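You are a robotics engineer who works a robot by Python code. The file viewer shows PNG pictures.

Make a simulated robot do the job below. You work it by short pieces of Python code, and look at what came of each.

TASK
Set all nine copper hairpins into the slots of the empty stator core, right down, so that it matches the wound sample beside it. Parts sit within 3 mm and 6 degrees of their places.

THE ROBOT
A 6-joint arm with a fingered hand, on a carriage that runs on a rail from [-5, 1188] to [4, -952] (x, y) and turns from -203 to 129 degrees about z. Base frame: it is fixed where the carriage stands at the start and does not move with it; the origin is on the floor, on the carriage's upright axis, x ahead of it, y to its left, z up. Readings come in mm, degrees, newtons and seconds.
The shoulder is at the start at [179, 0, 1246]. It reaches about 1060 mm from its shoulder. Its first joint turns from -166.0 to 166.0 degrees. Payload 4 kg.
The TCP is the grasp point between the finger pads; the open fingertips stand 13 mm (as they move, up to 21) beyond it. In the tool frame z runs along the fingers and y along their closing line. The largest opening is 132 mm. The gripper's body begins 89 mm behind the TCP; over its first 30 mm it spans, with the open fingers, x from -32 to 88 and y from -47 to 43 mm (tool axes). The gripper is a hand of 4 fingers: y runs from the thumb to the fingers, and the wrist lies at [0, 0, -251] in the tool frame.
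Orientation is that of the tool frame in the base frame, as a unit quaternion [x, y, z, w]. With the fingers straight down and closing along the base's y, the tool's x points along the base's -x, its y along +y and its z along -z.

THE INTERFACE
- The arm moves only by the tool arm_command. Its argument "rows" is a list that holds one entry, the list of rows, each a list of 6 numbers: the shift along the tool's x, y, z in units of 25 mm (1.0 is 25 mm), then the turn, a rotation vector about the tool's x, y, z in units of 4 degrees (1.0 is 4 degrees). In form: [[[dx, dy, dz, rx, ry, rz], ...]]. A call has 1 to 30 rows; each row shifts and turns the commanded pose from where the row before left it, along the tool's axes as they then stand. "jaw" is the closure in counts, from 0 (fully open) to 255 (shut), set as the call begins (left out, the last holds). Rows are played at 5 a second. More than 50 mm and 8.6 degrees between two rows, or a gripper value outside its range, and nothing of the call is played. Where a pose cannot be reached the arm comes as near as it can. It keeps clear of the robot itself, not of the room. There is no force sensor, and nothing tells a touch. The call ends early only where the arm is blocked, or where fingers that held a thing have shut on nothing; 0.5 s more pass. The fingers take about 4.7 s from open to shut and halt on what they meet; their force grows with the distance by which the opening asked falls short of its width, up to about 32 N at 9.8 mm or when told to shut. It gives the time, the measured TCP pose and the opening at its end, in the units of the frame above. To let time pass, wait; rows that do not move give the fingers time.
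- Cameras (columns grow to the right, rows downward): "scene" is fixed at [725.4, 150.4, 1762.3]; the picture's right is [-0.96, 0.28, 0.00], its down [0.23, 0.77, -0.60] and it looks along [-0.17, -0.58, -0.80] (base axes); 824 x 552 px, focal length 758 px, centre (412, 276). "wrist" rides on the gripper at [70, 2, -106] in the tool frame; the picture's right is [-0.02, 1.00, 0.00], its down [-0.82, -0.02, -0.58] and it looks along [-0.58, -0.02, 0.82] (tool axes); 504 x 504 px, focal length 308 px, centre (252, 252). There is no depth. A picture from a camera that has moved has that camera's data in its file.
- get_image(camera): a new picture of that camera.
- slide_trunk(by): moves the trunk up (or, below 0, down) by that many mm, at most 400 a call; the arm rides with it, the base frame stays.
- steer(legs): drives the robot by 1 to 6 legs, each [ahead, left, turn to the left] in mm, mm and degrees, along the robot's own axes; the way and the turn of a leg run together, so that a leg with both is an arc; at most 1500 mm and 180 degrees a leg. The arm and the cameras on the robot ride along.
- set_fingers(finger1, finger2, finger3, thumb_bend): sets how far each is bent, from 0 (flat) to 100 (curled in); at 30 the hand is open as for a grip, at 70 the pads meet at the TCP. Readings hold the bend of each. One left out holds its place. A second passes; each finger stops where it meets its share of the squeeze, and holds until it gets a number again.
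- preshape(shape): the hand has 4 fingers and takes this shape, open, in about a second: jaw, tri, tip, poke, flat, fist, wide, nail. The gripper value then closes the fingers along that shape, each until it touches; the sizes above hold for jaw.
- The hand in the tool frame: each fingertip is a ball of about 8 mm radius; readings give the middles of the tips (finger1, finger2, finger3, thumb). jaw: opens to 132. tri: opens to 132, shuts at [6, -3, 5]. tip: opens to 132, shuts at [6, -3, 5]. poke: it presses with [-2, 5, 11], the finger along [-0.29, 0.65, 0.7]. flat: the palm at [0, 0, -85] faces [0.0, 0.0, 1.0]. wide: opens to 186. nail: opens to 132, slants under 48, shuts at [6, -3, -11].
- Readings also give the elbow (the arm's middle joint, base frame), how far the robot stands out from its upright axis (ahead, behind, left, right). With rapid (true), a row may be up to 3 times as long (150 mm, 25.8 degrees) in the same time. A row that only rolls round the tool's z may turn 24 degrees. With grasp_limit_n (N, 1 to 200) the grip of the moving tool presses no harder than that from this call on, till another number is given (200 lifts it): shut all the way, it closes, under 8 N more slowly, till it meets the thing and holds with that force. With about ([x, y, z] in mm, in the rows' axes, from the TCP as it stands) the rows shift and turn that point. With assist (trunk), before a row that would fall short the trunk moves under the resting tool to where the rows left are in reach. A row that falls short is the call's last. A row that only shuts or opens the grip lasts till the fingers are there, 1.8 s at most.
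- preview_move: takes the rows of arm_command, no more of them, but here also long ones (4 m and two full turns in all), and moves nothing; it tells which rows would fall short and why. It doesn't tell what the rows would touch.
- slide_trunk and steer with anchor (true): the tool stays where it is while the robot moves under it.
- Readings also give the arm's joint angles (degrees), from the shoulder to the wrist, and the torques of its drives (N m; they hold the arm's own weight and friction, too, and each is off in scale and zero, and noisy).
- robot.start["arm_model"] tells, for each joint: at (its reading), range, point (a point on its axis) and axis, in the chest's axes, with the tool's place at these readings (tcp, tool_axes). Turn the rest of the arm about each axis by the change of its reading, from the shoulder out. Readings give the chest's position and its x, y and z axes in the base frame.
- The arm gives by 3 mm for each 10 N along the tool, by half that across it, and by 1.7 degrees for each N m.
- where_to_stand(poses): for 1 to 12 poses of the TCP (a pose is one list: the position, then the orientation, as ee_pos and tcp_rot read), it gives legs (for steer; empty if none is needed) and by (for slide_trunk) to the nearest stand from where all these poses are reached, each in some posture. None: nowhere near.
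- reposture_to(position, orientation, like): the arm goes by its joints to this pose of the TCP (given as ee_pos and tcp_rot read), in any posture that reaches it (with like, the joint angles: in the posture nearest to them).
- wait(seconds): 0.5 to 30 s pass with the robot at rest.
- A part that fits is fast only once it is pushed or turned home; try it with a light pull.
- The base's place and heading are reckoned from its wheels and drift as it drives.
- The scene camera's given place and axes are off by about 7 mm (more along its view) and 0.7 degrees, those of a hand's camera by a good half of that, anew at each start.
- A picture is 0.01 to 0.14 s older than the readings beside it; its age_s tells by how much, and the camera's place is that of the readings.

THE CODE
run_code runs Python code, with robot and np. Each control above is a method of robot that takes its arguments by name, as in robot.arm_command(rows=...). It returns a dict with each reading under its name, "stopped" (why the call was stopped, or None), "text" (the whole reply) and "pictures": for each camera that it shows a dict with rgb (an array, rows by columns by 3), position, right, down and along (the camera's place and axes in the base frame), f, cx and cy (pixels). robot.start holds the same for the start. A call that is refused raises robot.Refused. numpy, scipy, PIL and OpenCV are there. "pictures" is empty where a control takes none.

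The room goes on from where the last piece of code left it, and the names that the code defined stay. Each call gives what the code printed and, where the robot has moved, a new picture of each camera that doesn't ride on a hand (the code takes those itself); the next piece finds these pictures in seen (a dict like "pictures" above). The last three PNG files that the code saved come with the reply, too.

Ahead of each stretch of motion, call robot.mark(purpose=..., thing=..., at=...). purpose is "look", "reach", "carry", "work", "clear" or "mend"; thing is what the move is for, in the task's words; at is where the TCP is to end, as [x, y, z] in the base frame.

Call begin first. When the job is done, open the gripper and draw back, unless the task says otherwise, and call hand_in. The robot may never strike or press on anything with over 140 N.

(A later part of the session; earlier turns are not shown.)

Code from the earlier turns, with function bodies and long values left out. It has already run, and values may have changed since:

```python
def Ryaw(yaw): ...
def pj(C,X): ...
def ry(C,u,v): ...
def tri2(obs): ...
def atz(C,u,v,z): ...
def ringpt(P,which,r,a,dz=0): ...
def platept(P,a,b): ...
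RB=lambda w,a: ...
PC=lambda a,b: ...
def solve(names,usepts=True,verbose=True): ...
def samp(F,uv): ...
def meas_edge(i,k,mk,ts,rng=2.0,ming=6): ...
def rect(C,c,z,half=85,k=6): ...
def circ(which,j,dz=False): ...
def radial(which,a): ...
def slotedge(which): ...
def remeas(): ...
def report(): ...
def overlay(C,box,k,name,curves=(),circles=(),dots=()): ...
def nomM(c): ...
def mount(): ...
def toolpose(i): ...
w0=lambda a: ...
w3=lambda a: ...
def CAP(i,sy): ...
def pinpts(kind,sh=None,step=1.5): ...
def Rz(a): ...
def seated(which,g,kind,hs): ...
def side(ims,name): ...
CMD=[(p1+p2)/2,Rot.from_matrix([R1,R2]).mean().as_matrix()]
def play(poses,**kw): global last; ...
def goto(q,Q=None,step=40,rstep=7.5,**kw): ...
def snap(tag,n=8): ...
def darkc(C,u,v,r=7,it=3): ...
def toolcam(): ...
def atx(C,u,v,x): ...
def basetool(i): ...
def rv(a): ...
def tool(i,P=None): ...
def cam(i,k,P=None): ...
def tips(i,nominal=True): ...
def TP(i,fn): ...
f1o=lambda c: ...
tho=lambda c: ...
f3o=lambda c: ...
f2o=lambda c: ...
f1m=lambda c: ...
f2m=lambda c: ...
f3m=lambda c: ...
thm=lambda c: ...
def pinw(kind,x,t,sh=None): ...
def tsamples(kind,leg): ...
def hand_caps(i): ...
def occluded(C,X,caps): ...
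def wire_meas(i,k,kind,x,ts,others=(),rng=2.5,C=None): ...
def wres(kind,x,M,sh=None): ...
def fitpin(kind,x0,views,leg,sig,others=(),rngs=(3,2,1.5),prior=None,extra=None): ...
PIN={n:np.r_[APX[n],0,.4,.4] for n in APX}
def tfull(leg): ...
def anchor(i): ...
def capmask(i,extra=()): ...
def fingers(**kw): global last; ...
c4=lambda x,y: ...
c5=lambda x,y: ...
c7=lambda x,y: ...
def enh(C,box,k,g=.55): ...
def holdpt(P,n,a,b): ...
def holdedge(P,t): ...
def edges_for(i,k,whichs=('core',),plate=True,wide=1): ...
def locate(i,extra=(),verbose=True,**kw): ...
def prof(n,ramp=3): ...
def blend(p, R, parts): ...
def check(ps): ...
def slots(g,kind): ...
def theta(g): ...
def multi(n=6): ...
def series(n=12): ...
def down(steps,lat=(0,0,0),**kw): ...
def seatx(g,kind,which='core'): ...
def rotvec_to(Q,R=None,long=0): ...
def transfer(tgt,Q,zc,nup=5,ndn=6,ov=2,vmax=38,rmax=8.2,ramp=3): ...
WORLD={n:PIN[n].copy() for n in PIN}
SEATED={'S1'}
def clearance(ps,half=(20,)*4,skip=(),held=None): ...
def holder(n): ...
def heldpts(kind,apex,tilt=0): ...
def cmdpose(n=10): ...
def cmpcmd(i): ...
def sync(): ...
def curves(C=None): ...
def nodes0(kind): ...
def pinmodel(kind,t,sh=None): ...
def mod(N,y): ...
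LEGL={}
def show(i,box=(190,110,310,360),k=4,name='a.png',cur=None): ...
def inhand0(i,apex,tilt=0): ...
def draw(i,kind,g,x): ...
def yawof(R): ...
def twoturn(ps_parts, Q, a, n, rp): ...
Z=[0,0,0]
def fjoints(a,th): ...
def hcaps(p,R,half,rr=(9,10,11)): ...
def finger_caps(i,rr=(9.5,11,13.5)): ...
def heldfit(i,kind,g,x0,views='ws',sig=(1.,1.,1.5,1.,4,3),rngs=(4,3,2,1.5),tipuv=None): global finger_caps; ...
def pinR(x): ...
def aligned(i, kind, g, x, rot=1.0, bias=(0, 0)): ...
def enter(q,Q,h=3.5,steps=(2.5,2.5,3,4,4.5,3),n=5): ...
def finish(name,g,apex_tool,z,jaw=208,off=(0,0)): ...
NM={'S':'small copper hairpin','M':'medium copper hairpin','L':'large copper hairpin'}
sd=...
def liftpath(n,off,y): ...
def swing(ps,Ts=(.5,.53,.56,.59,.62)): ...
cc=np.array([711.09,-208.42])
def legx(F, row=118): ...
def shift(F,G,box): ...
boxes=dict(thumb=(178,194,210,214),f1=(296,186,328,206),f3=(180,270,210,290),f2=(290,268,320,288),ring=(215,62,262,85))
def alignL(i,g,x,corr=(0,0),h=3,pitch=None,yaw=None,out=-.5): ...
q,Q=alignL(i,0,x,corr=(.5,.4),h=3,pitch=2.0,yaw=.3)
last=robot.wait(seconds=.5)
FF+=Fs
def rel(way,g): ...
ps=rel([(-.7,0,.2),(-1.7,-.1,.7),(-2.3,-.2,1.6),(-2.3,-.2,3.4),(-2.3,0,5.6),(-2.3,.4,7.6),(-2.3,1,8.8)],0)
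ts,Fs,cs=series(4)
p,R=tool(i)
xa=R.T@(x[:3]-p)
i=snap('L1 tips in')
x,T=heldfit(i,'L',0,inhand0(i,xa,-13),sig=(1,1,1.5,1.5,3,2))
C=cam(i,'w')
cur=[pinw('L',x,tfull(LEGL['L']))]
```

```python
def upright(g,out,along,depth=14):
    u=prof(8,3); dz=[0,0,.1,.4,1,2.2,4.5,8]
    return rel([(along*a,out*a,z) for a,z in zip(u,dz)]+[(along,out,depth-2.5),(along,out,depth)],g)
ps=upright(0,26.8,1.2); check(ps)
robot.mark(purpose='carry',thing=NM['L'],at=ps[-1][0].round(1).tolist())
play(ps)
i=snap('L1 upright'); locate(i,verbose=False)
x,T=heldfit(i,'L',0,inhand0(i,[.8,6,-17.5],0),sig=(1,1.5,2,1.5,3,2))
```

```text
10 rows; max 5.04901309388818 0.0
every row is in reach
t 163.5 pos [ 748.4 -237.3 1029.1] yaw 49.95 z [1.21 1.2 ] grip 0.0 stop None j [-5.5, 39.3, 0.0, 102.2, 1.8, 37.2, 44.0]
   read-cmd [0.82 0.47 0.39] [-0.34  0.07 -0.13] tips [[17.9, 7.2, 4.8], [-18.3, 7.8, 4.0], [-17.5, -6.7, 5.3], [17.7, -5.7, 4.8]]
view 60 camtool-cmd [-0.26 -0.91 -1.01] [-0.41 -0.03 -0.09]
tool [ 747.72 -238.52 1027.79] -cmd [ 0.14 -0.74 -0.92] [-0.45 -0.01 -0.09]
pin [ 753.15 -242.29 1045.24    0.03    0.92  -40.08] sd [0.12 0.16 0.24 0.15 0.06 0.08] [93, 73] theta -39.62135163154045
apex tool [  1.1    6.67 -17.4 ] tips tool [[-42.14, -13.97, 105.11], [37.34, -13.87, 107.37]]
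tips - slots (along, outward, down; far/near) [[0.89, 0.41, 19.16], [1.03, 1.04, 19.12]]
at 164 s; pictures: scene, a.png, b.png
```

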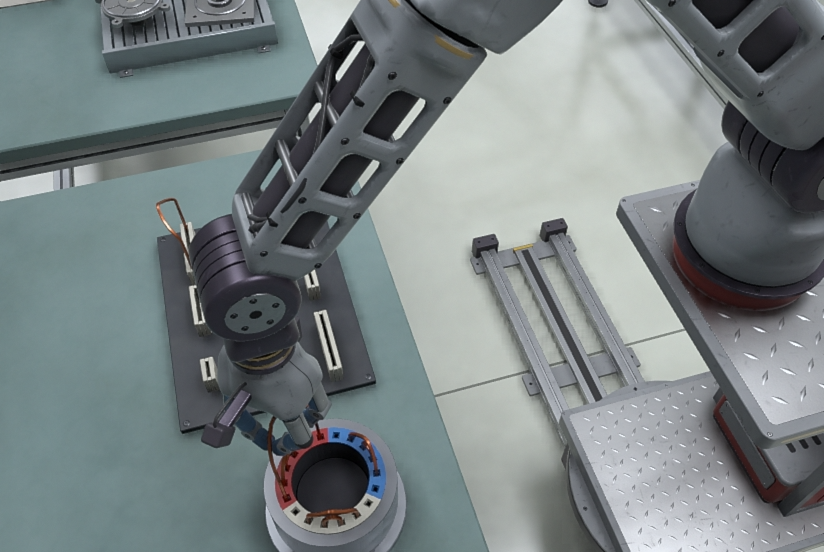

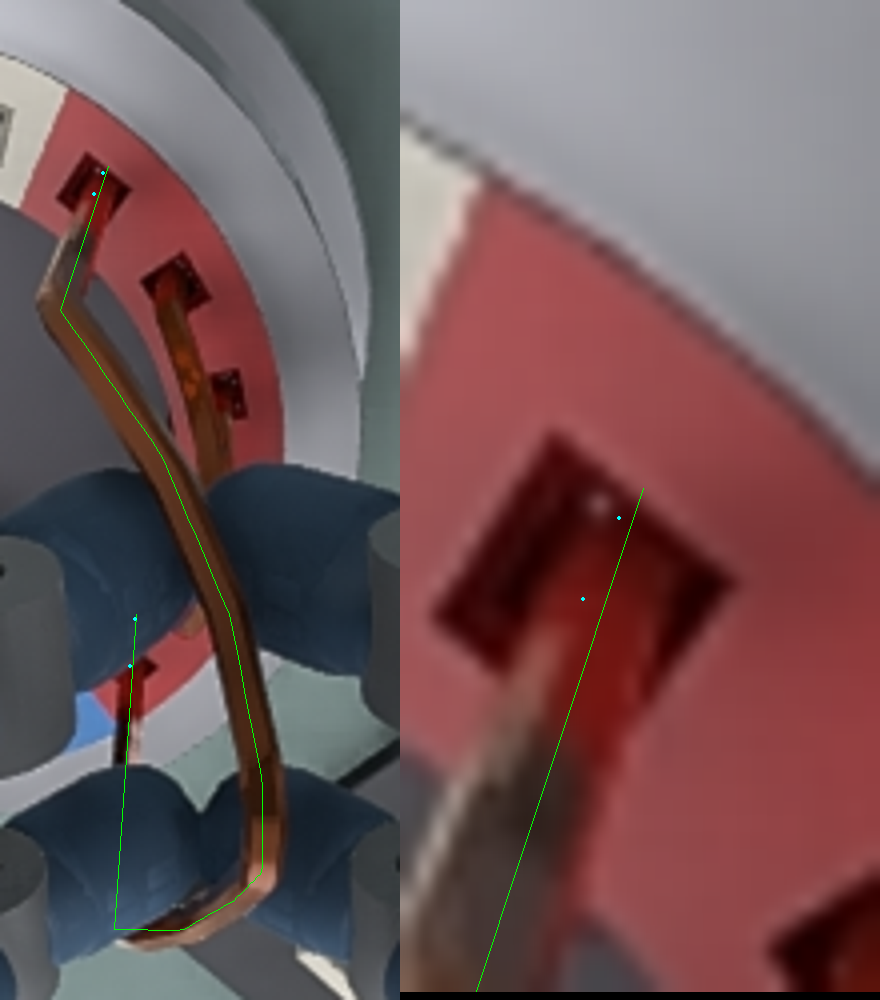

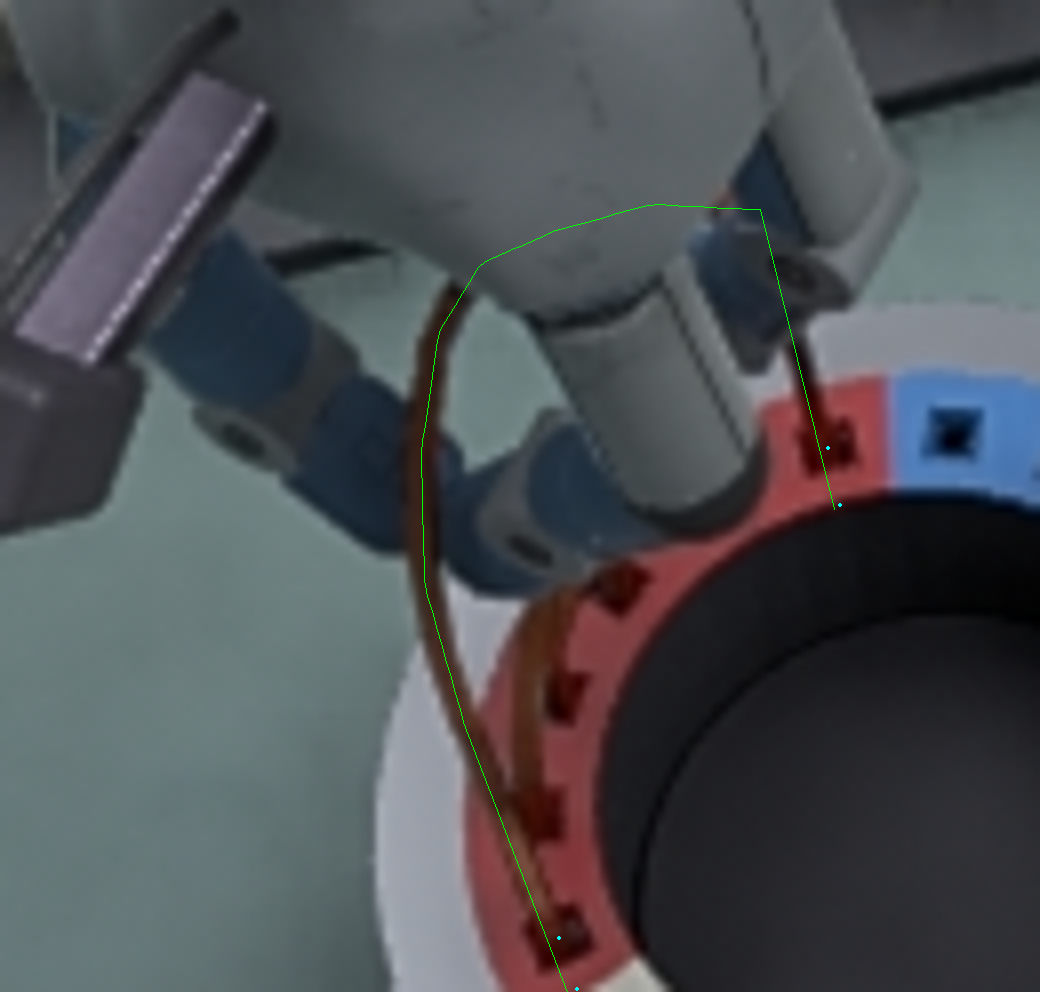

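```python
for z in (976,977,978,979,980):
    tgt=seatx(0,'L')[:3]-CMD[1]@np.array([1.1,6.3,-17.4]); tgt[2]=z; print(z,end=' '); clearance([(tgt,CMD[1])],half=(6,)*4,skip=['L1'])
i=finish('L1',0,[1.1,6.3,-17.4],980,off=(0,.3))
x,sd,M=fitpin('L',seatx(0,'L'),[(i,'w'),(i,'s')],12,np.array([2,2,4,1,3,2]),[pinw(n[0],WORLD[n],tsamples(n[0],12)) for n in SEATED if n!='L1'],rngs=(4,3,2,1.5)); print(x-seatx(0,'L'),sd)
overlay(cam(i,'s'),(250,400,410,552),6,'b.png',curves=[pinw('L',x,tfull(15))])
```

```text
976 clearance {'M1': -3.0, 'S1': 9.1}
977 clearance {'M1': -2.2, 'S1': 9.8}
978 clearance {'M1': -1.4, 'S1': 10.6}
979 clearance {'M1': -0.7, 'S1': 11.3}
980 clearance {'M1': 0.1, 'S1': 12.1}
[ 745.91 -237.55  980.  ] [ 747.58 -237.77 1028.71]
6 rows; max 10.830466922912654 0.0
every row is in reach
clearance {'M1': -0.1, 'S1': 11.9}
Traceback (most recent call last):
  File "code91", line 3, in <module>
    i=finish('L1',0,[1.1,6.3,-17.4],980,off=(0,.3))
  File "code61", line 5, in finish
    ps=line(CMD[0],CMD[1],tgt,CMD[1],step=11); check(ps); assert clearance(ps,half=(6,)*4,skip=[name])>0
                                                                 ^^^^^^^^^^^^^^^^^^^^^^^^^^^^^^^^^^^^^^^
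AssertionError
at 164 s; pictures: scene
```

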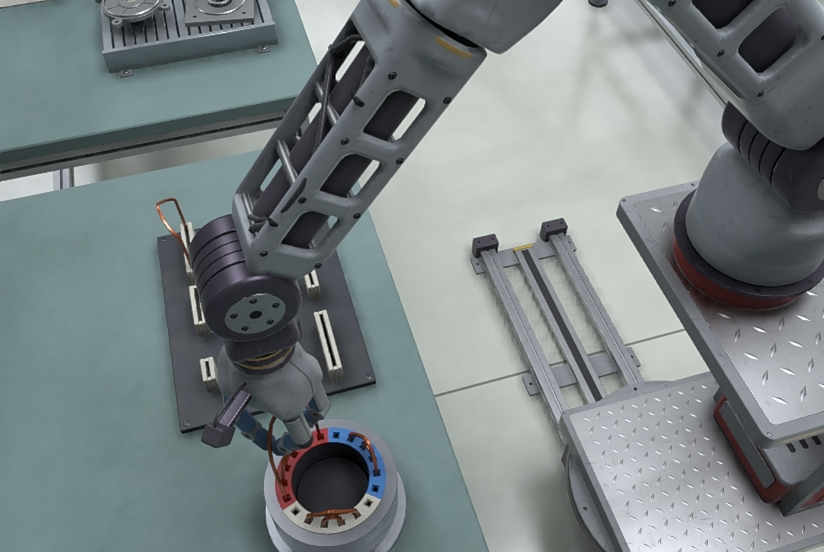

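```python
i=finish('L1',0,[1.1,6.3,-17.4],980.6,off=(0,.3))
def seatfit(i,n,g):
    x,sd,M=fitpin('L',seatx(g,'L'),[(i,'w'),(i,'s')],12,np.array([2,2,4,1,3,2]),[pinw(m[0],WORLD[m],tsamples(m[0],12)) for m in SEATED if m!=n],rngs=(4,3,2,1.5)); print('seat dev',x-seatx(g,'L'),sd,[len(m[1]) for m in M])
    overlay(cam(i,'s'),(250,400,410,552),6,'b.png',curves=[pinw('L',x,tfull(15))]); return x
x=seatfit(i,'L1',0)
```

```text
[ 745.91 -237.55  980.6 ] [ 747.58 -237.77 1028.71]
6 rows; max 10.69721423624934 0.0
every row is in reach
clearance {'M1': 0.4, 'S1': 12.4}
t 165.1 pos [ 747.1 -237.3  980.9] yaw 49.95 z [1.21 1.2 ] grip 0.0 stop None j [-5.6, 43.8, 0.0, 102.8, 2.1, 32.0, 43.8]
   read-cmd [1.19 0.25 0.3 ] [-0.34  0.07 -0.13] tips [[17.9, 7.2, 4.8], [-18.3, 7.8, 4.0], [-17.5, -6.7, 5.3], [17.7, -5.7, 4.8]]
t 165.8 pos [ 747.1 -237.5  981.3] yaw 49.95 z [1.21 1.2 ] grip 22.0 stop None j [-5.6, 43.7, 0.0, 102.8, 2.1, 32.1, 43.8]
   read-cmd [1.19 0.05 0.7 ] [-0.34  0.07 -0.13] tips [[18.1, 19.5, 5.6], [-18.1, 19.7, 4.6], [-17.8, -18.6, 5.0], [18.5, -19.1, 5.2]]
view 61 camtool-cmd [ 0.36 -0.2   1.52] [-0.38 -0.09 -0.04]
tool [ 745.73 -238.28  981.48] -cmd [-0.18 -0.72  0.88] [-0.43  0.   -0.04]
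seat dev [ 0.66  0.34 -0.01  0.3  -0.24 -0.06] [0.28 0.27 0.57 0.5  0.52 0.16] [36, 11]
at 166 s; pictures: scene, a.png, b.png
```

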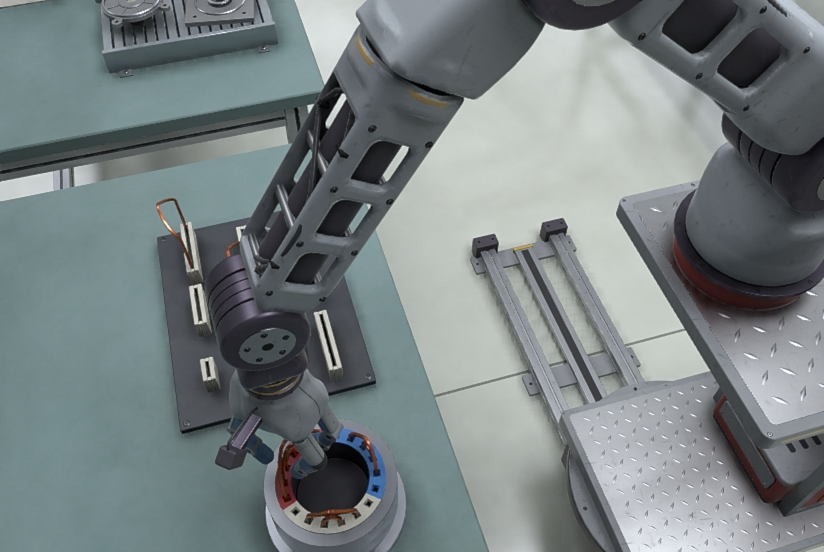

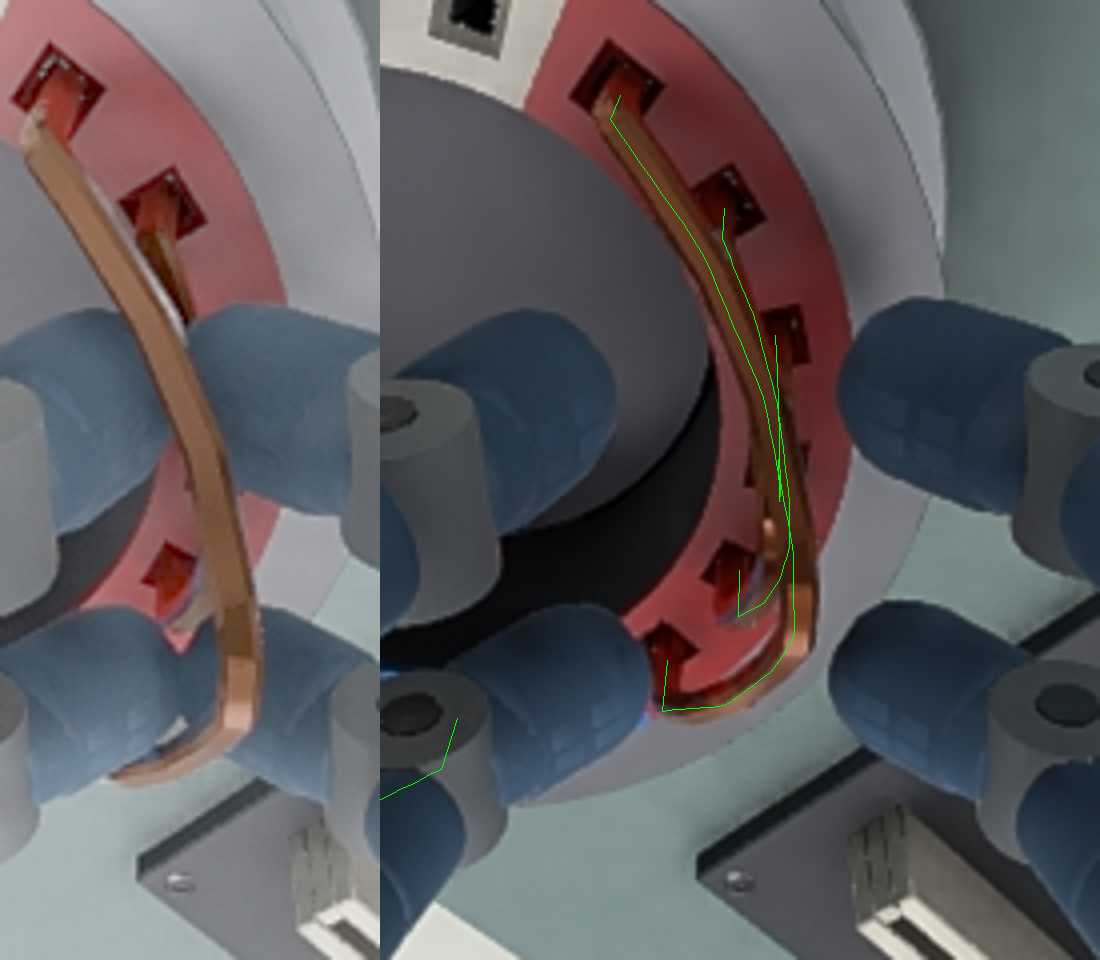

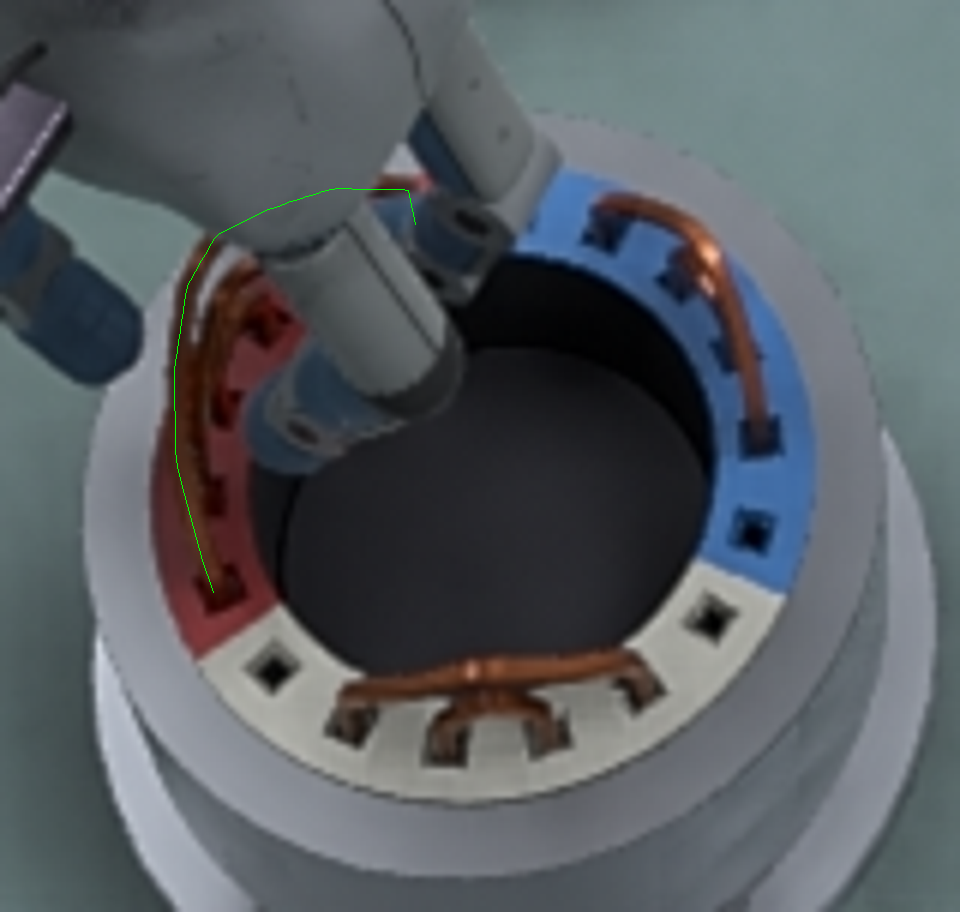

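```python
sync()
def reachL(n,nh=14,top=1018,rp=4):
    q=PIN[n][:3]+[-5,0,-21]; Q=Ryaw(90.3); d=q-CMD[0]
    ps=twoturn([(0,5,[0,0,top-CMD[0][2]],Z,2),(2,nh,d*[1,1,0],Z,rp),(nh-1,8,[0,0,q[2]-top],Z,3)],Q,2,nh,rp)
    return q,ps
q,ps=reachL('L2'); check(ps); c=clearance(ps,half=(19.5,)*4)
for k in (1,2,3,4,5,13,14,15,16): print(k,ps[k][0])
assert c>2
robot.mark(purpose='reach',thing=NM['L'],at=q.round(1).tolist())
play(ps)
i=snap('L2 at'); locate(i,verbose=False)
p,R=tool(i); print('apex tool',R.T@(PIN['L2'][:3]-p)); show(i,box=(170,70,310,320))
```

```text
sync [-0.42 -0.63 -0.47] [-0.1   0.04 -0.  ]
21 rows; max 27.746457494641152 3.85009555877085
every row is in reach
clearance {'L1': 4.4, 'M1': 7.5, 'L2': 6.0, 'S1': 17.0}
1 [ 745.5  -238.19  993.24]
2 [ 745.68 -240.57 1004.89]
3 [ 746.57 -252.03 1015.24]
4 [ 748.19 -273.   1018.  ]
5 [ 750.27 -299.87 1018.  ]
13 [ 766.8  -513.7  1016.63]
14 [ 767.69 -525.15 1010.46]
15 [ 767.87 -527.54 1000.61]
16 [ 767.87 -527.54  990.22]
t 170.5 pos [ 769.  -527.   960.6] yaw 90.16 z [-0.08  0.08] grip 23.3 stop None j [21.2, 52.2, 0.0, 87.5, -0.1, 40.4, -21.4]
   read-cmd [ 1.13  0.54 -1.85] [ 0.08  0.08 -0.14] tips [[17.6, 20.2, 4.7], [-18.0, 20.1, 5.7], [-17.6, -19.9, 5.9], [18.0, -19.4, 5.8]]
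view 62 camtool-cmd [ 0.96 -0.39 -1.45] [-0.05 -0.03 -0.1 ]
tool [ 769.12 -527.5   961.77] -cmd [ 1.25  0.04 -0.68] [ 0.    0.05 -0.1 ]
apex tool [ -0.05   3.73 -21.68]
at 170 s; pictures: scene, a.png
```

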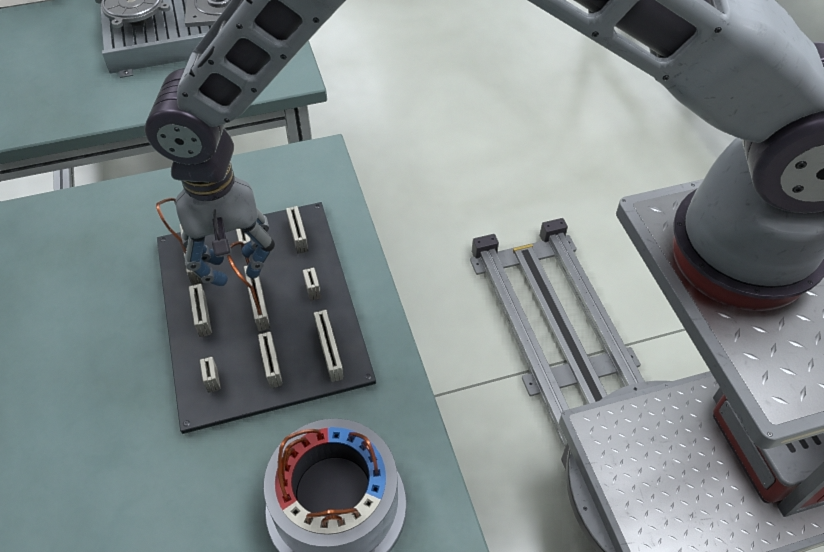

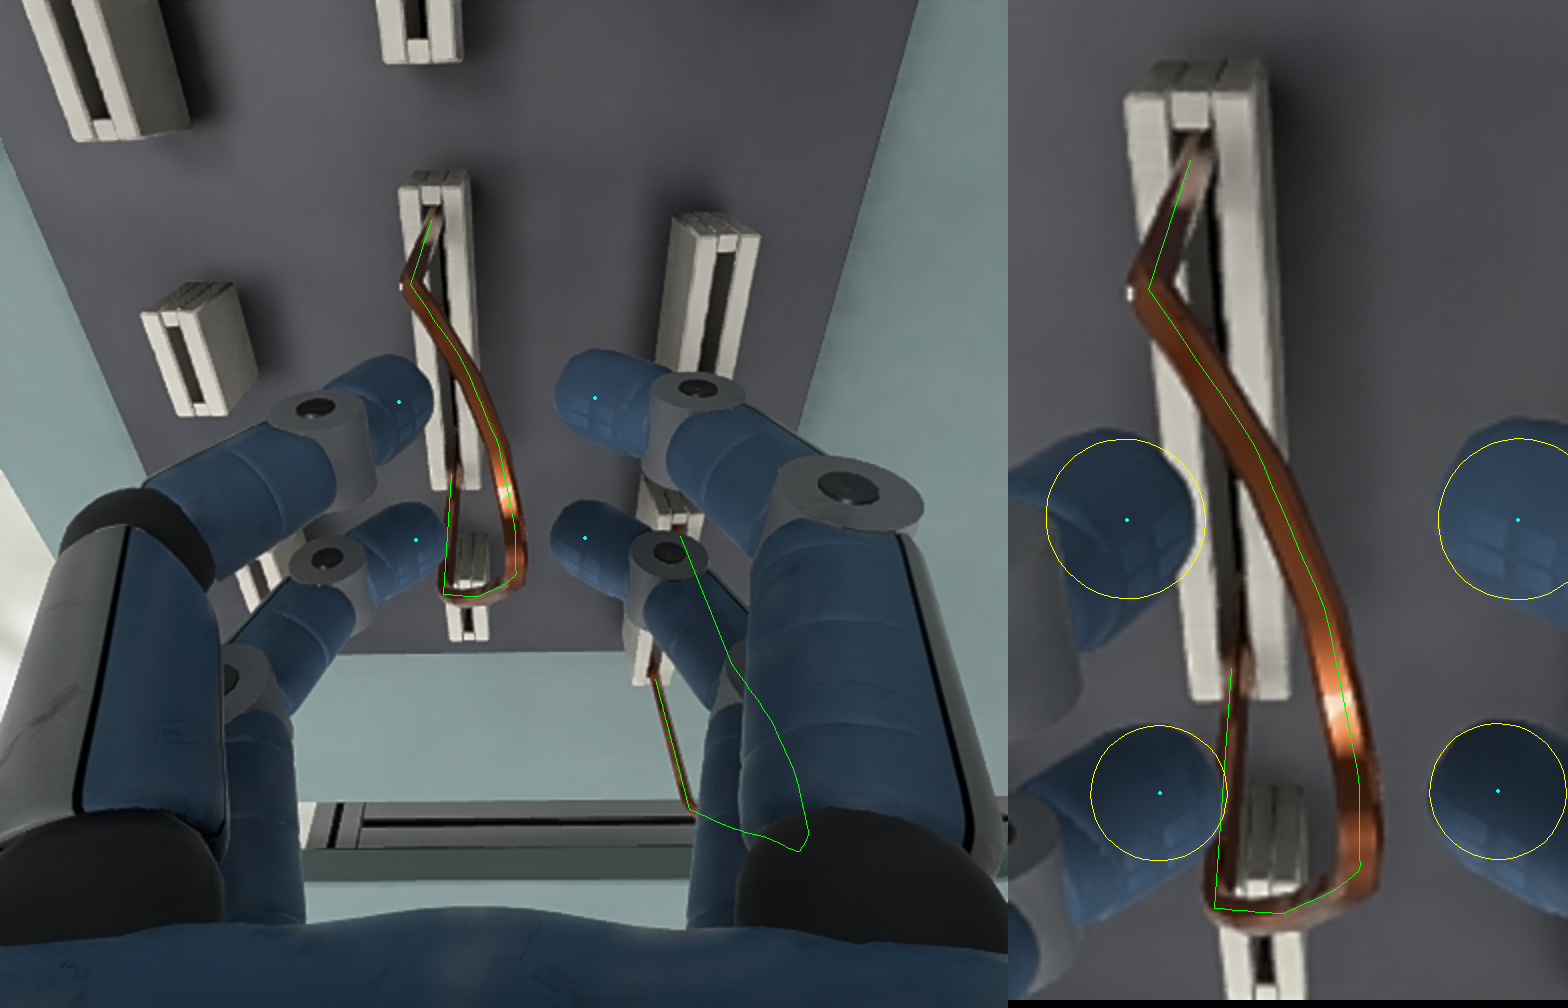

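```python
ps=liftpath('L2',np.array([-.3,0,1.9]),-527.6); ps[0]=(ps[0][0]-[0,0,2.5],ps[0][1]); ps[1]=(ps[1][0]-[0,0,1.5],ps[1][1])
check(ps); clearance(ps,half=(6,)*4,skip=['L2'])
fingers(finger1=72,finger2=72,finger3=72,thumb_bend=72)
assert min(last['bend'])>=70
robot.mark(purpose='carry',thing=NM['L'],at=ps[-1][0].round(1).tolist())
play(ps)
ts,Fs,cs=series(6)
i=snap('L2 out'); locate(i,verbose=False)
x,T=heldfit(i,'L',1,inhand0(i,[0.5,3,-18.5],-13),sig=(1.5,1.5,2,1.5,4,3))
side([enh(dict(F=F),(190,60,310,320),2) for F in Fs[:6]],'c.png')
for F in Fs: print({n:shift(F,Fs[-1],b) for n,b in boxes.items() if n!='ring'})
show(i,box=(170,50,310,320),cur=[pinw('L',x,tfull(LEGL['L']))])
```

```text
13 rows; max 8.558621384311845 0.0
every row is in reach
clearance {}
t 171.3 pos [ 769.  -527.   960.9] yaw 90.16 z [-0.08  0.08] grip 0.0 stop None j [21.2, 52.1, 0.0, 87.6, -0.1, 40.4, -21.4]
   bend [71.0, 71.0, 71.0, 71.0] tips [[17.7, 7.0, 3.5], [-18.1, 7.4, 3.8], [-17.6, -6.5, 3.2], [18.1, -6.1, 4.2]]
t 174.1 pos [ 750.1 -527.2 1013.1] yaw 90.16 z [-0.08  0.08] grip 0.0 stop None j [21.9, 45.5, 0.0, 92.0, -0.1, 42.6, -22.1]
   read-cmd [ 1.54  0.4  -1.3 ] [ 0.08  0.08 -0.14] tips [[18.3, 4.9, 4.2], [-17.8, 5.4, 2.8], [-17.4, -4.8, 2.7], [18.4, -4.7, 3.8]]
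view 63 camtool-cmd [ 0.19 -0.75 -0.49] [-0.07 -0.03 -0.16]
tool [ 749.1  -527.55 1013.26] -cmd [ 0.54  0.05 -1.14] [ 0.    0.03 -0.15]
pin [ 752.34 -526.25 1033.44   -1.15  -13.36    0.16] sd [0.13 0.19 0.31 0.17 0.13 0.15] [69, 63] theta 80.37864836845955
apex tool [  1.29   3.23 -20.19] tips tool [[-40.97, 14.38, 103.89], [38.53, 14.55, 105.47]]
tips - slots (along, outward, down; far/near) [[-72.2, -379.53, 31.22], [-138.25, -301.15, 32.8]]
{'thumb': (-0.04, 0.0), 'f1': (0.03, -0.02), 'f3': (0.21, 0.13), 'f2': (-0.17, 0.02)}
{'thumb': (-0.01, 0.0), 'f1': (0.01, -0.01), 'f3': (0.13, 0.0), 'f2': (0.05, -0.01)}
{'thumb': (-0.05, 0.01), 'f1': (-0.0, -0.0), 'f3': (0.1, 0.03), 'f2': (0.09, -0.06)}
{'thumb': (-0.01, 0.02), 'f1': (-0.02, -0.01), 'f3': (0.28, 0.06), 'f2': (-0.13, 0.03)}
{'thumb': (-0.01, 0.0), 'f1': (-0.01, -0.01), 'f3': (0.24, 0.03), 'f2': (-0.14, 0.03)}
{'thumb': (0.01, 0.01), 'f1': (-0.03, -0.02), 'f3': (0.11, 0.03), 'f2': (0.06, -0.04)}
at 175 s; pictures: scene, b.png, c.png, a.png
```

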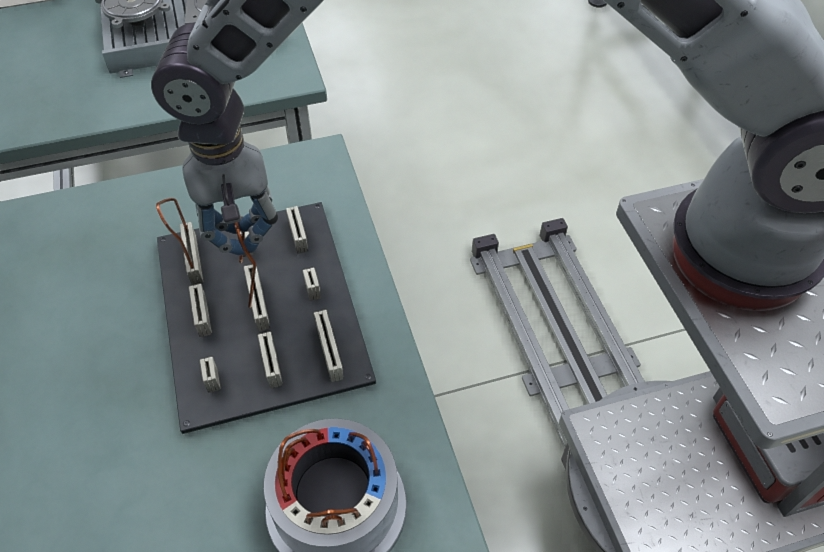

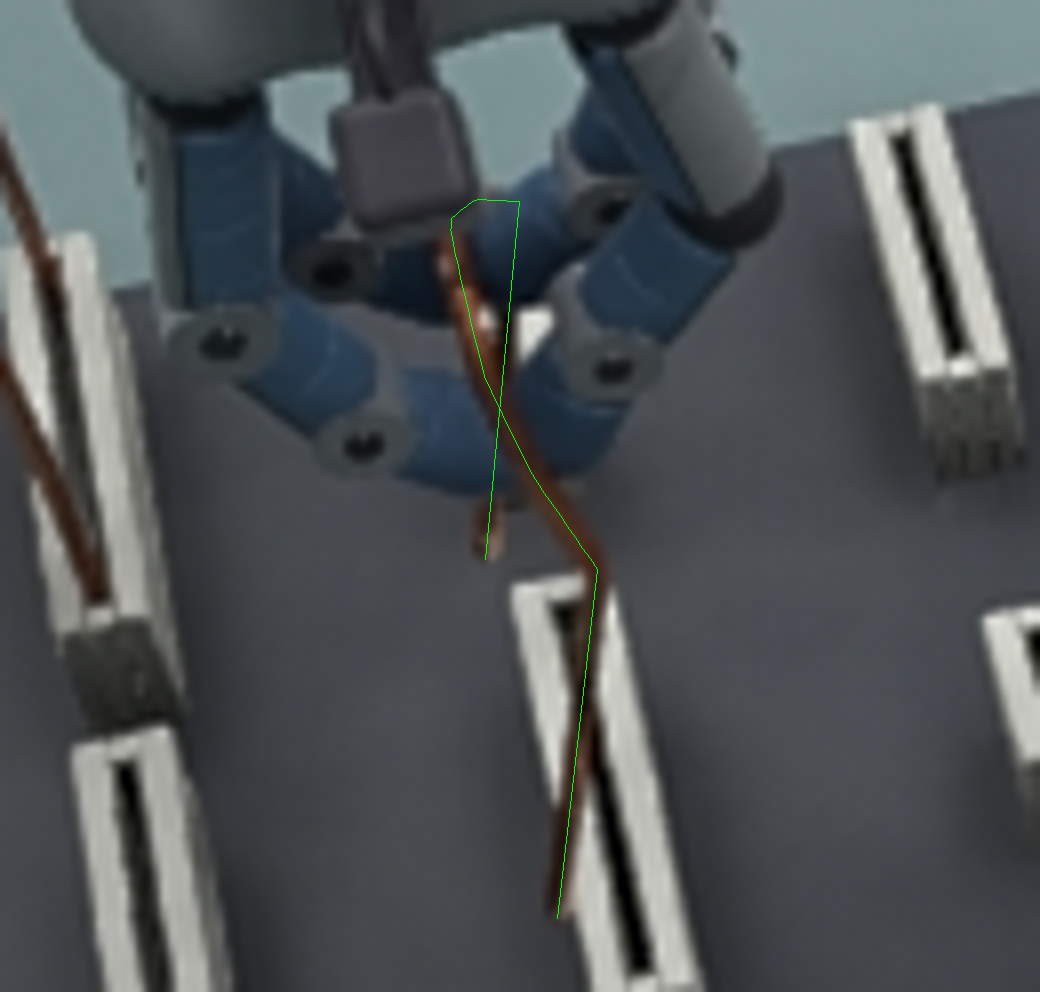

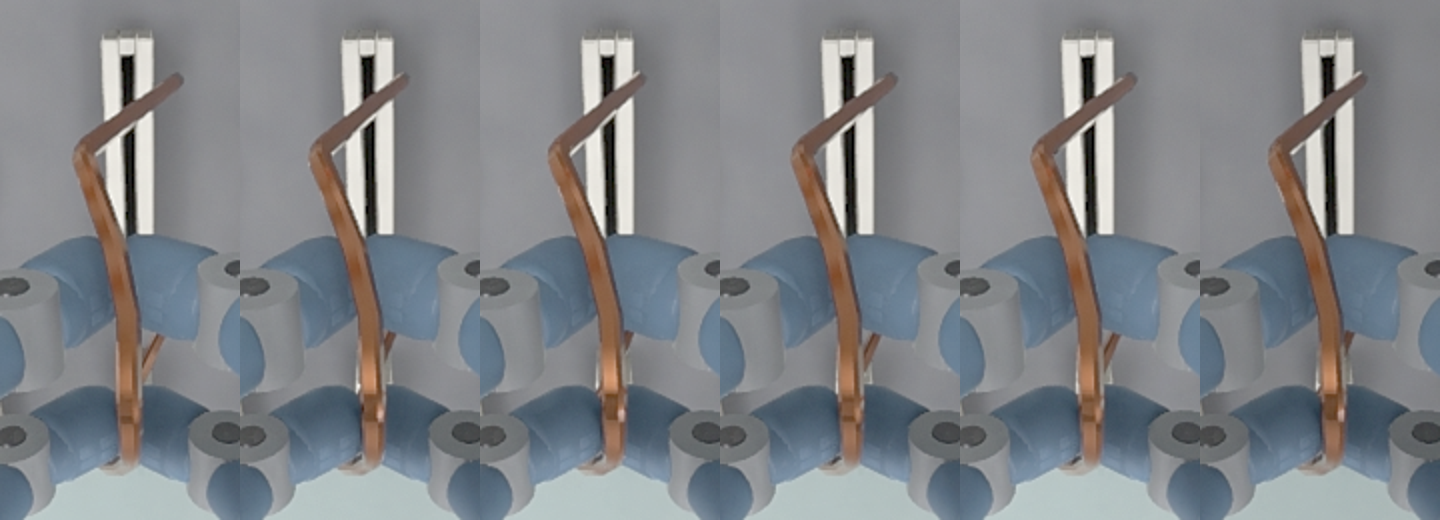

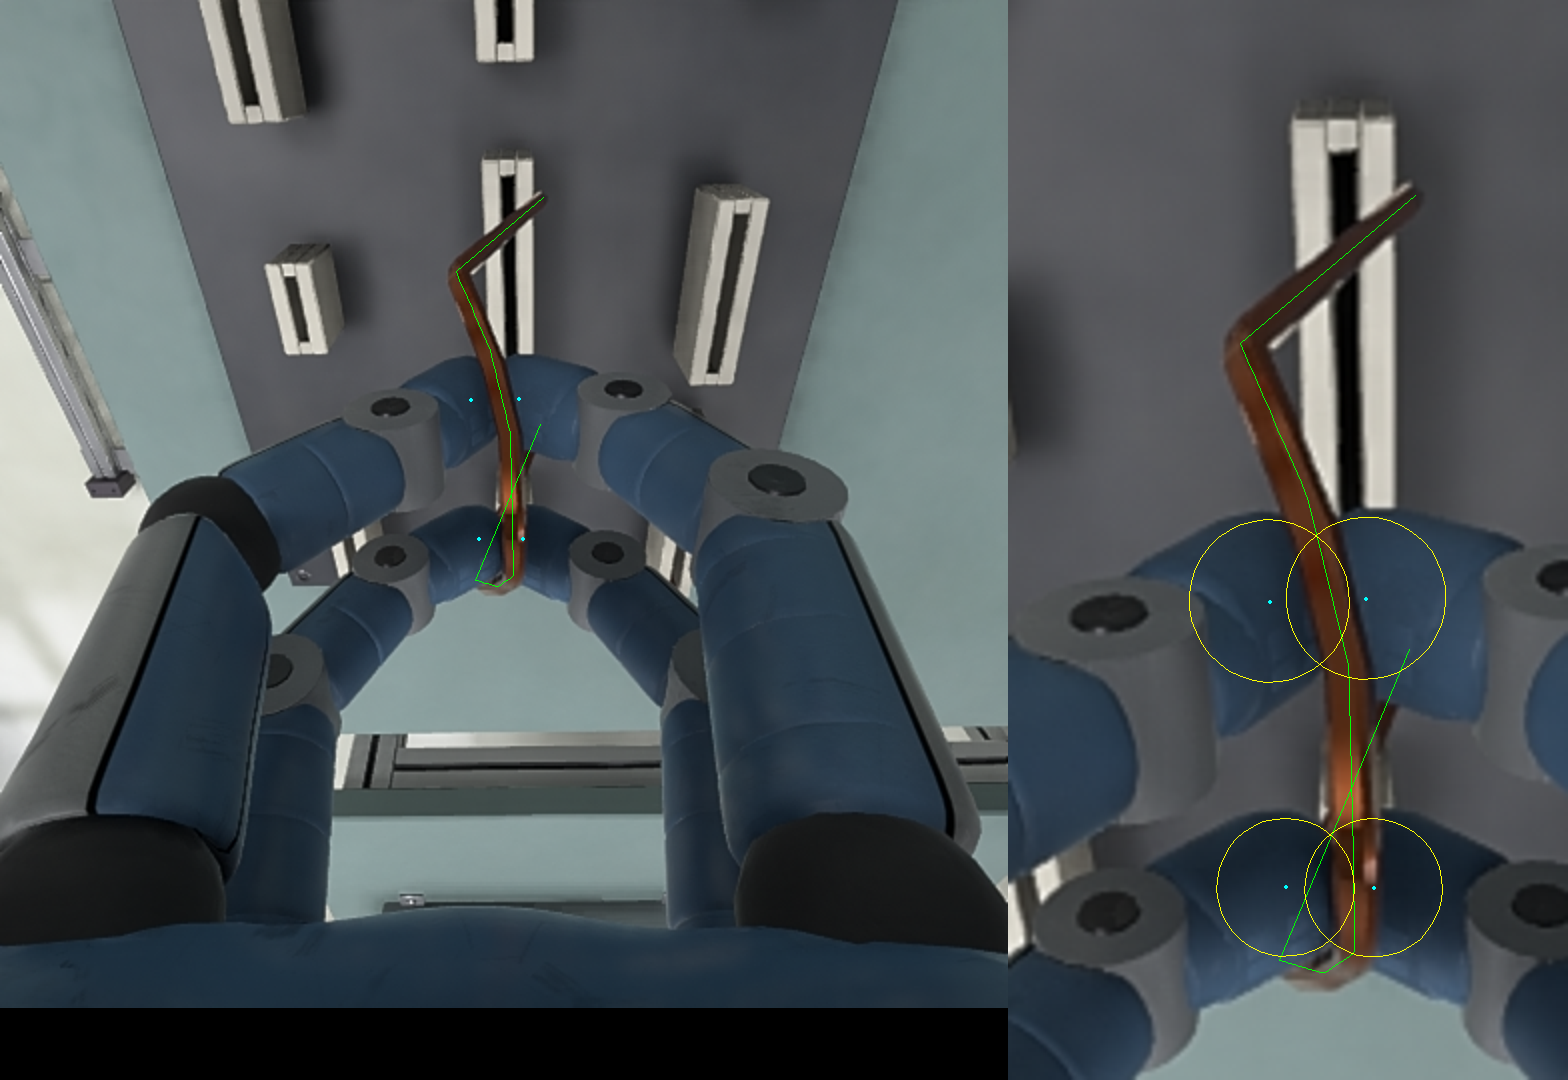

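```python
sync()
def carryL(g,nh,rp,top,nup=10,ndn=8,ov=3,h=8,pitch=1.,tipt=(-1.2,15,104.7)):
    Q=Ryaw(90+theta(g))@rv([0,pitch,0]); q=slots(g,'L').mean(0)-Q@np.array(tipt)+[0,0,h]; d=q-CMD[0]
    return q,twoturn([(0,nup,[0,0,top-CMD[0][2]],Z,3),(1,nh,d*[1,1,0],Z,rp),(nh+1-ov,ndn,[0,0,q[2]-top],Z,3.5)],Q,1,nh,rp)
for nh,rp in ((18,6),(18,8),(19,6),(19,8),(20,6),(20,8),(17,7),(17,8.5)):
    q,ps=carryL(1,nh,rp,1108,ov=4)
    print(nh,rp,len(ps),swing(ps)); clearance(ps,half=(5,)*4,skip=['L2'],held=heldpts('L',[0,3,-19.5],-13.5))
q,ps=carryL(1,18,8,1108,ov=4)
for p,R in ps:
    tt=p+np.array([[-41,15,105],[38.5,15,105]])@R.T; print(p,np.linalg.norm(tt[:,:2]-cc,axis=1).round(0),tt[0,2].round(0))
```

```text
sync [ 0.18 -0.59 -0.49] [ 0.   -0.01  0.01]
18 6 23 [0.31 0.68 0.77 1.01 1.36]
clearance {'held-L1': 13.3, 'held-M3': 29.6, 'held-M1': 28.6, 'held-M2': 13.9}
18 8 23 [0.32 0.6  0.71 0.79 0.79]
clearance {'held-L1': 13.3, 'held-M3': 29.6, 'held-M1': 28.7, 'held-M2': 13.9}
19 6 24 [0.3  0.46 0.88 1.05 1.21]
clearance {'held-L1': 13.3, 'held-M3': 29.6, 'held-M1': 28.7, 'held-M2': 13.9}
19 8 24 [0.42 0.49 0.6  0.57 0.63]
clearance {'held-L1': 13.3, 'held-M3': 29.6, 'held-M1': 28.6, 'held-M2': 13.9}
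20 6 25 [0.37 0.44 0.64 1.04 1.22]
clearance {'held-L1': 13.3, 'held-M3': 29.6, 'held-M1': 28.6, 'held-M2': 13.9}
20 8 25 [0.36 0.54 0.61 0.62 0.43]
clearance {'held-L1': 13.3, 'held-M3': 29.6, 'held-M1': 28.9, 'held-M2': 13.9}
17 7 22 [0.58 0.45 0.58 0.77 0.75]
clearance {'held-L1': 13.3, 'held-M3': 29.6, 'held-M1': 28.7, 'held-M2': 13.9}
17 8.5 22 [0.46 0.45 0.58 0.73 0.74]
clearance {'held-L1': 13.3, 'held-M3': 29.6, 'held-M1': 28.6, 'held-M2': 13.9}
[ 748.74 -528.19 1015.6 ] [365. 286.] 911.0
[ 748.64 -527.24 1023.21] [364. 285.] 918.0
[ 748.16 -522.4  1035.36] [358. 280.] 930.0
[ 747.15 -512.37 1048.16] [348. 269.] 943.0
[ 745.57 -496.73 1060.96] [331. 252.] 956.0
[ 743.46 -475.68 1073.76] [309. 229.] 969.0
[ 740.88 -450.03 1086.55] [281. 202.] 981.0
[ 737.96 -421.05 1098.7 ] [249. 173.] 993.0
[ 734.87 -390.3  1106.31] [215. 142.] 1001.0
[ 731.75 -359.34 1108.  ] [181. 111.] 1003.0
[ 728.64 -328.37 1108.  ] [147.  82.] 1003.0
[ 725.54 -297.63 1108.  ] [114.  55.] 1003.0
[ 722.63 -268.64 1108.  ] [85. 33.] 1002.0
[ 720.05 -242.99 1108.  ] [62. 23.] 1002.0
[ 717.93 -221.95 1108.  ] [50. 30.] 1002.0
[ 716.35 -206.3  1106.83] [48. 40.] 1001.0
[ 715.35 -196.28 1101.34] [50. 47.] 996.0
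[ 714.86 -191.43 1091.8 ] [51. 51.] 986.0
[ 714.76 -190.48 1080.65] [52. 52.] 975.0
[ 714.76 -190.48 1069.49] [52. 52.] 964.0
[ 714.76 -190.48 1059.95] [52. 52.] 954.0
[ 714.76 -190.48 1054.46] [52. 52.] 949.0
[ 714.76 -190.48 1053.29] [52. 52.] 948.0
at 175 s; pictures: scene
```

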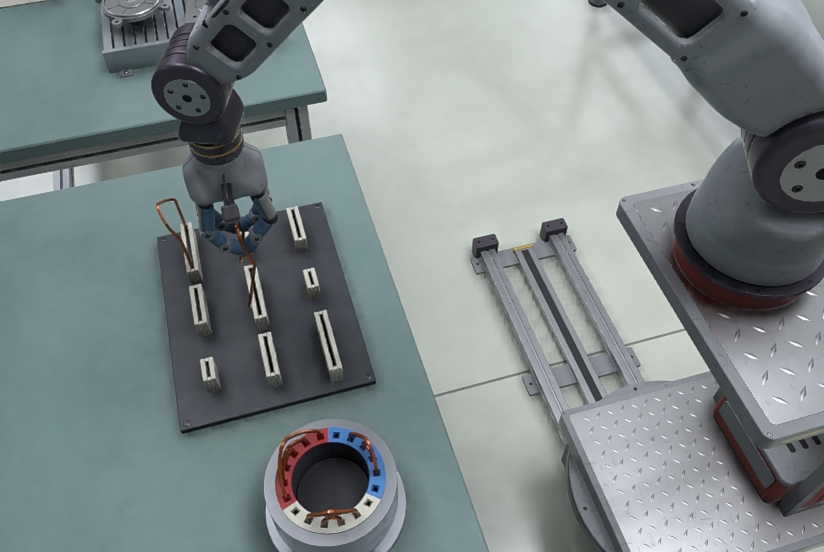

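```python
q,ps=carryL(1,19,8,1108,ov=4); check(ps)
robot.mark(purpose='carry',thing=NM['L'],at=q.round(1).tolist())
play(ps)
ts,Fs,cs=series(10)
i=snap('L2 hover'); locate(i,verbose=False)
x,T=heldfit(i,'L',1,inhand0(i,[1.2,3.2,-19.8],-13.5),sig=(1.,1.,1.5,1.5,3,2))
C=cam(i,'w'); FF=list(Fs)+[C['F']]
e=pj(C,T[1])[0].astype(int)
side([enh(dict(F=F),(e[0]-16,e[1]-20,e[0]+16,e[1]+20),4) for F in FF],'c.png')
for F in FF: print({n:shift(F,FF[-1],b) for n,b in dict(boxes,ring=(215,74,262,98),sh=(220,128,238,150)).items()})
```

```text
24 rows; max 29.32283874635988 6.725496399750349
every row is in reach
t 179.8 pos [ 715.1 -190.1 1052.3] yaw 170.47 z [-1.02  0.2 ] grip 0.0 stop None j [-11.4, 35.5, 0.0, 104.8, 0.5, 40.7, -69.4]
   read-cmd [ 0.34  0.38 -0.99] [0.03 0.03 0.09] tips [[18.3, 4.9, 4.2], [-17.8, 5.4, 2.8], [-17.4, -4.8, 2.7], [18.4, -4.7, 3.8]]
view 64 camtool-cmd [-1.21  0.02  0.46] [0.09 0.05 0.03]
tool [ 715.34 -189.76 1052.35] -cmd [ 0.58  0.72 -0.94] [ 0.05  0.05 -0.04]
pin [ 714.92 -186.48 1072.56   -0.17  -13.55   80.19] sd [0.18 0.16 0.32 0.13 0.16 0.19] [64, 57] theta 80.37864836845955
apex tool [  1.34   3.18 -20.18] tips tool [[-41.13, 14.56, 103.8], [38.37, 14.8, 105.51]]
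tips - slots (along, outward, down; far/near) [[-0.6, 0.43, -7.23], [-0.46, 0.72, -7.0]]
{'thumb': (0.03, 0.12), 'f1': (0.02, -0.0), 'f3': (0.04, 0.01), 'f2': (-0.11, 0.05), 'ring': (-0.02, -0.02), 'sh': (-0.08, -0.1)}
{'thumb': (0.02, 0.1), 'f1': (-0.0, 0.01), 'f3': (0.03, 0.03), 'f2': (-0.12, 0.05), 'ring': (-0.02, -0.0), 'sh': (-0.05, -0.14)}
{'thumb': (-0.0, 0.1), 'f1': (-0.02, -0.01), 'f3': (0.01, 0.03), 'f2': (-0.09, 0.03), 'ring': (-0.02, -0.02), 'sh': (-0.08, -0.12)}
{'thumb': (0.02, 0.1), 'f1': (-0.0, 0.01), 'f3': (0.03, 0.03), 'f2': (-0.09, 0.04), 'ring': (-0.02, -0.03), 'sh': (-0.07, -0.15)}
{'thumb': (0.01, 0.09), 'f1': (-0.01, 0.0), 'f3': (0.03, 0.02), 'f2': (-0.11, 0.04), 'ring': (-0.02, -0.03), 'sh': (-0.08, -0.12)}
{'thumb': (0.02, 0.1), 'f1': (-0.0, 0.0), 'f3': (0.05, 0.02), 'f2': (-0.11, 0.04), 'ring': (-0.02, -0.02), 'sh': (-0.06, -0.15)}
{'thumb': (0.01, 0.12), 'f1': (0.01, -0.0), 'f3': (0.05, 0.01), 'f2': (-0.12, 0.04), 'ring': (-0.01, -0.03), 'sh': (-0.06, -0.09)}
{'thumb': (0.02, 0.12), 'f1': (-0.0, -0.0), 'f3': (0.05, 0.01), 'f2': (-0.12, 0.02), 'ring': (-0.03, -0.02), 'sh': (-0.08, -0.13)}
{'thumb': (0.0, 0.11), 'f1': (-0.0, 0.0), 'f3': (0.04, 0.02), 'f2': (-0.1, 0.04), 'ring': (-0.02, -0.02), 'sh': (-0.07, -0.14)}
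{'thumb': (0.01, 0.09), 'f1': (-0.01, 0.01), 'f3': (0.0, 0.02), 'f2': (-0.12, 0.02), 'ring': (-0.02, -0.03), 'sh': (-0.08, -0.11)}
{'thumb': (0.01, 0.12), 'f1': (-0.0, -0.0), 'f3': (0.04, 0.03), 'f2': (-0.12, 0.06), 'ring': (-0.02, -0.02), 'sh': (-0.07, -0.13)}
at 180 s; pictures: scene, a.png, b.png, c.png
```

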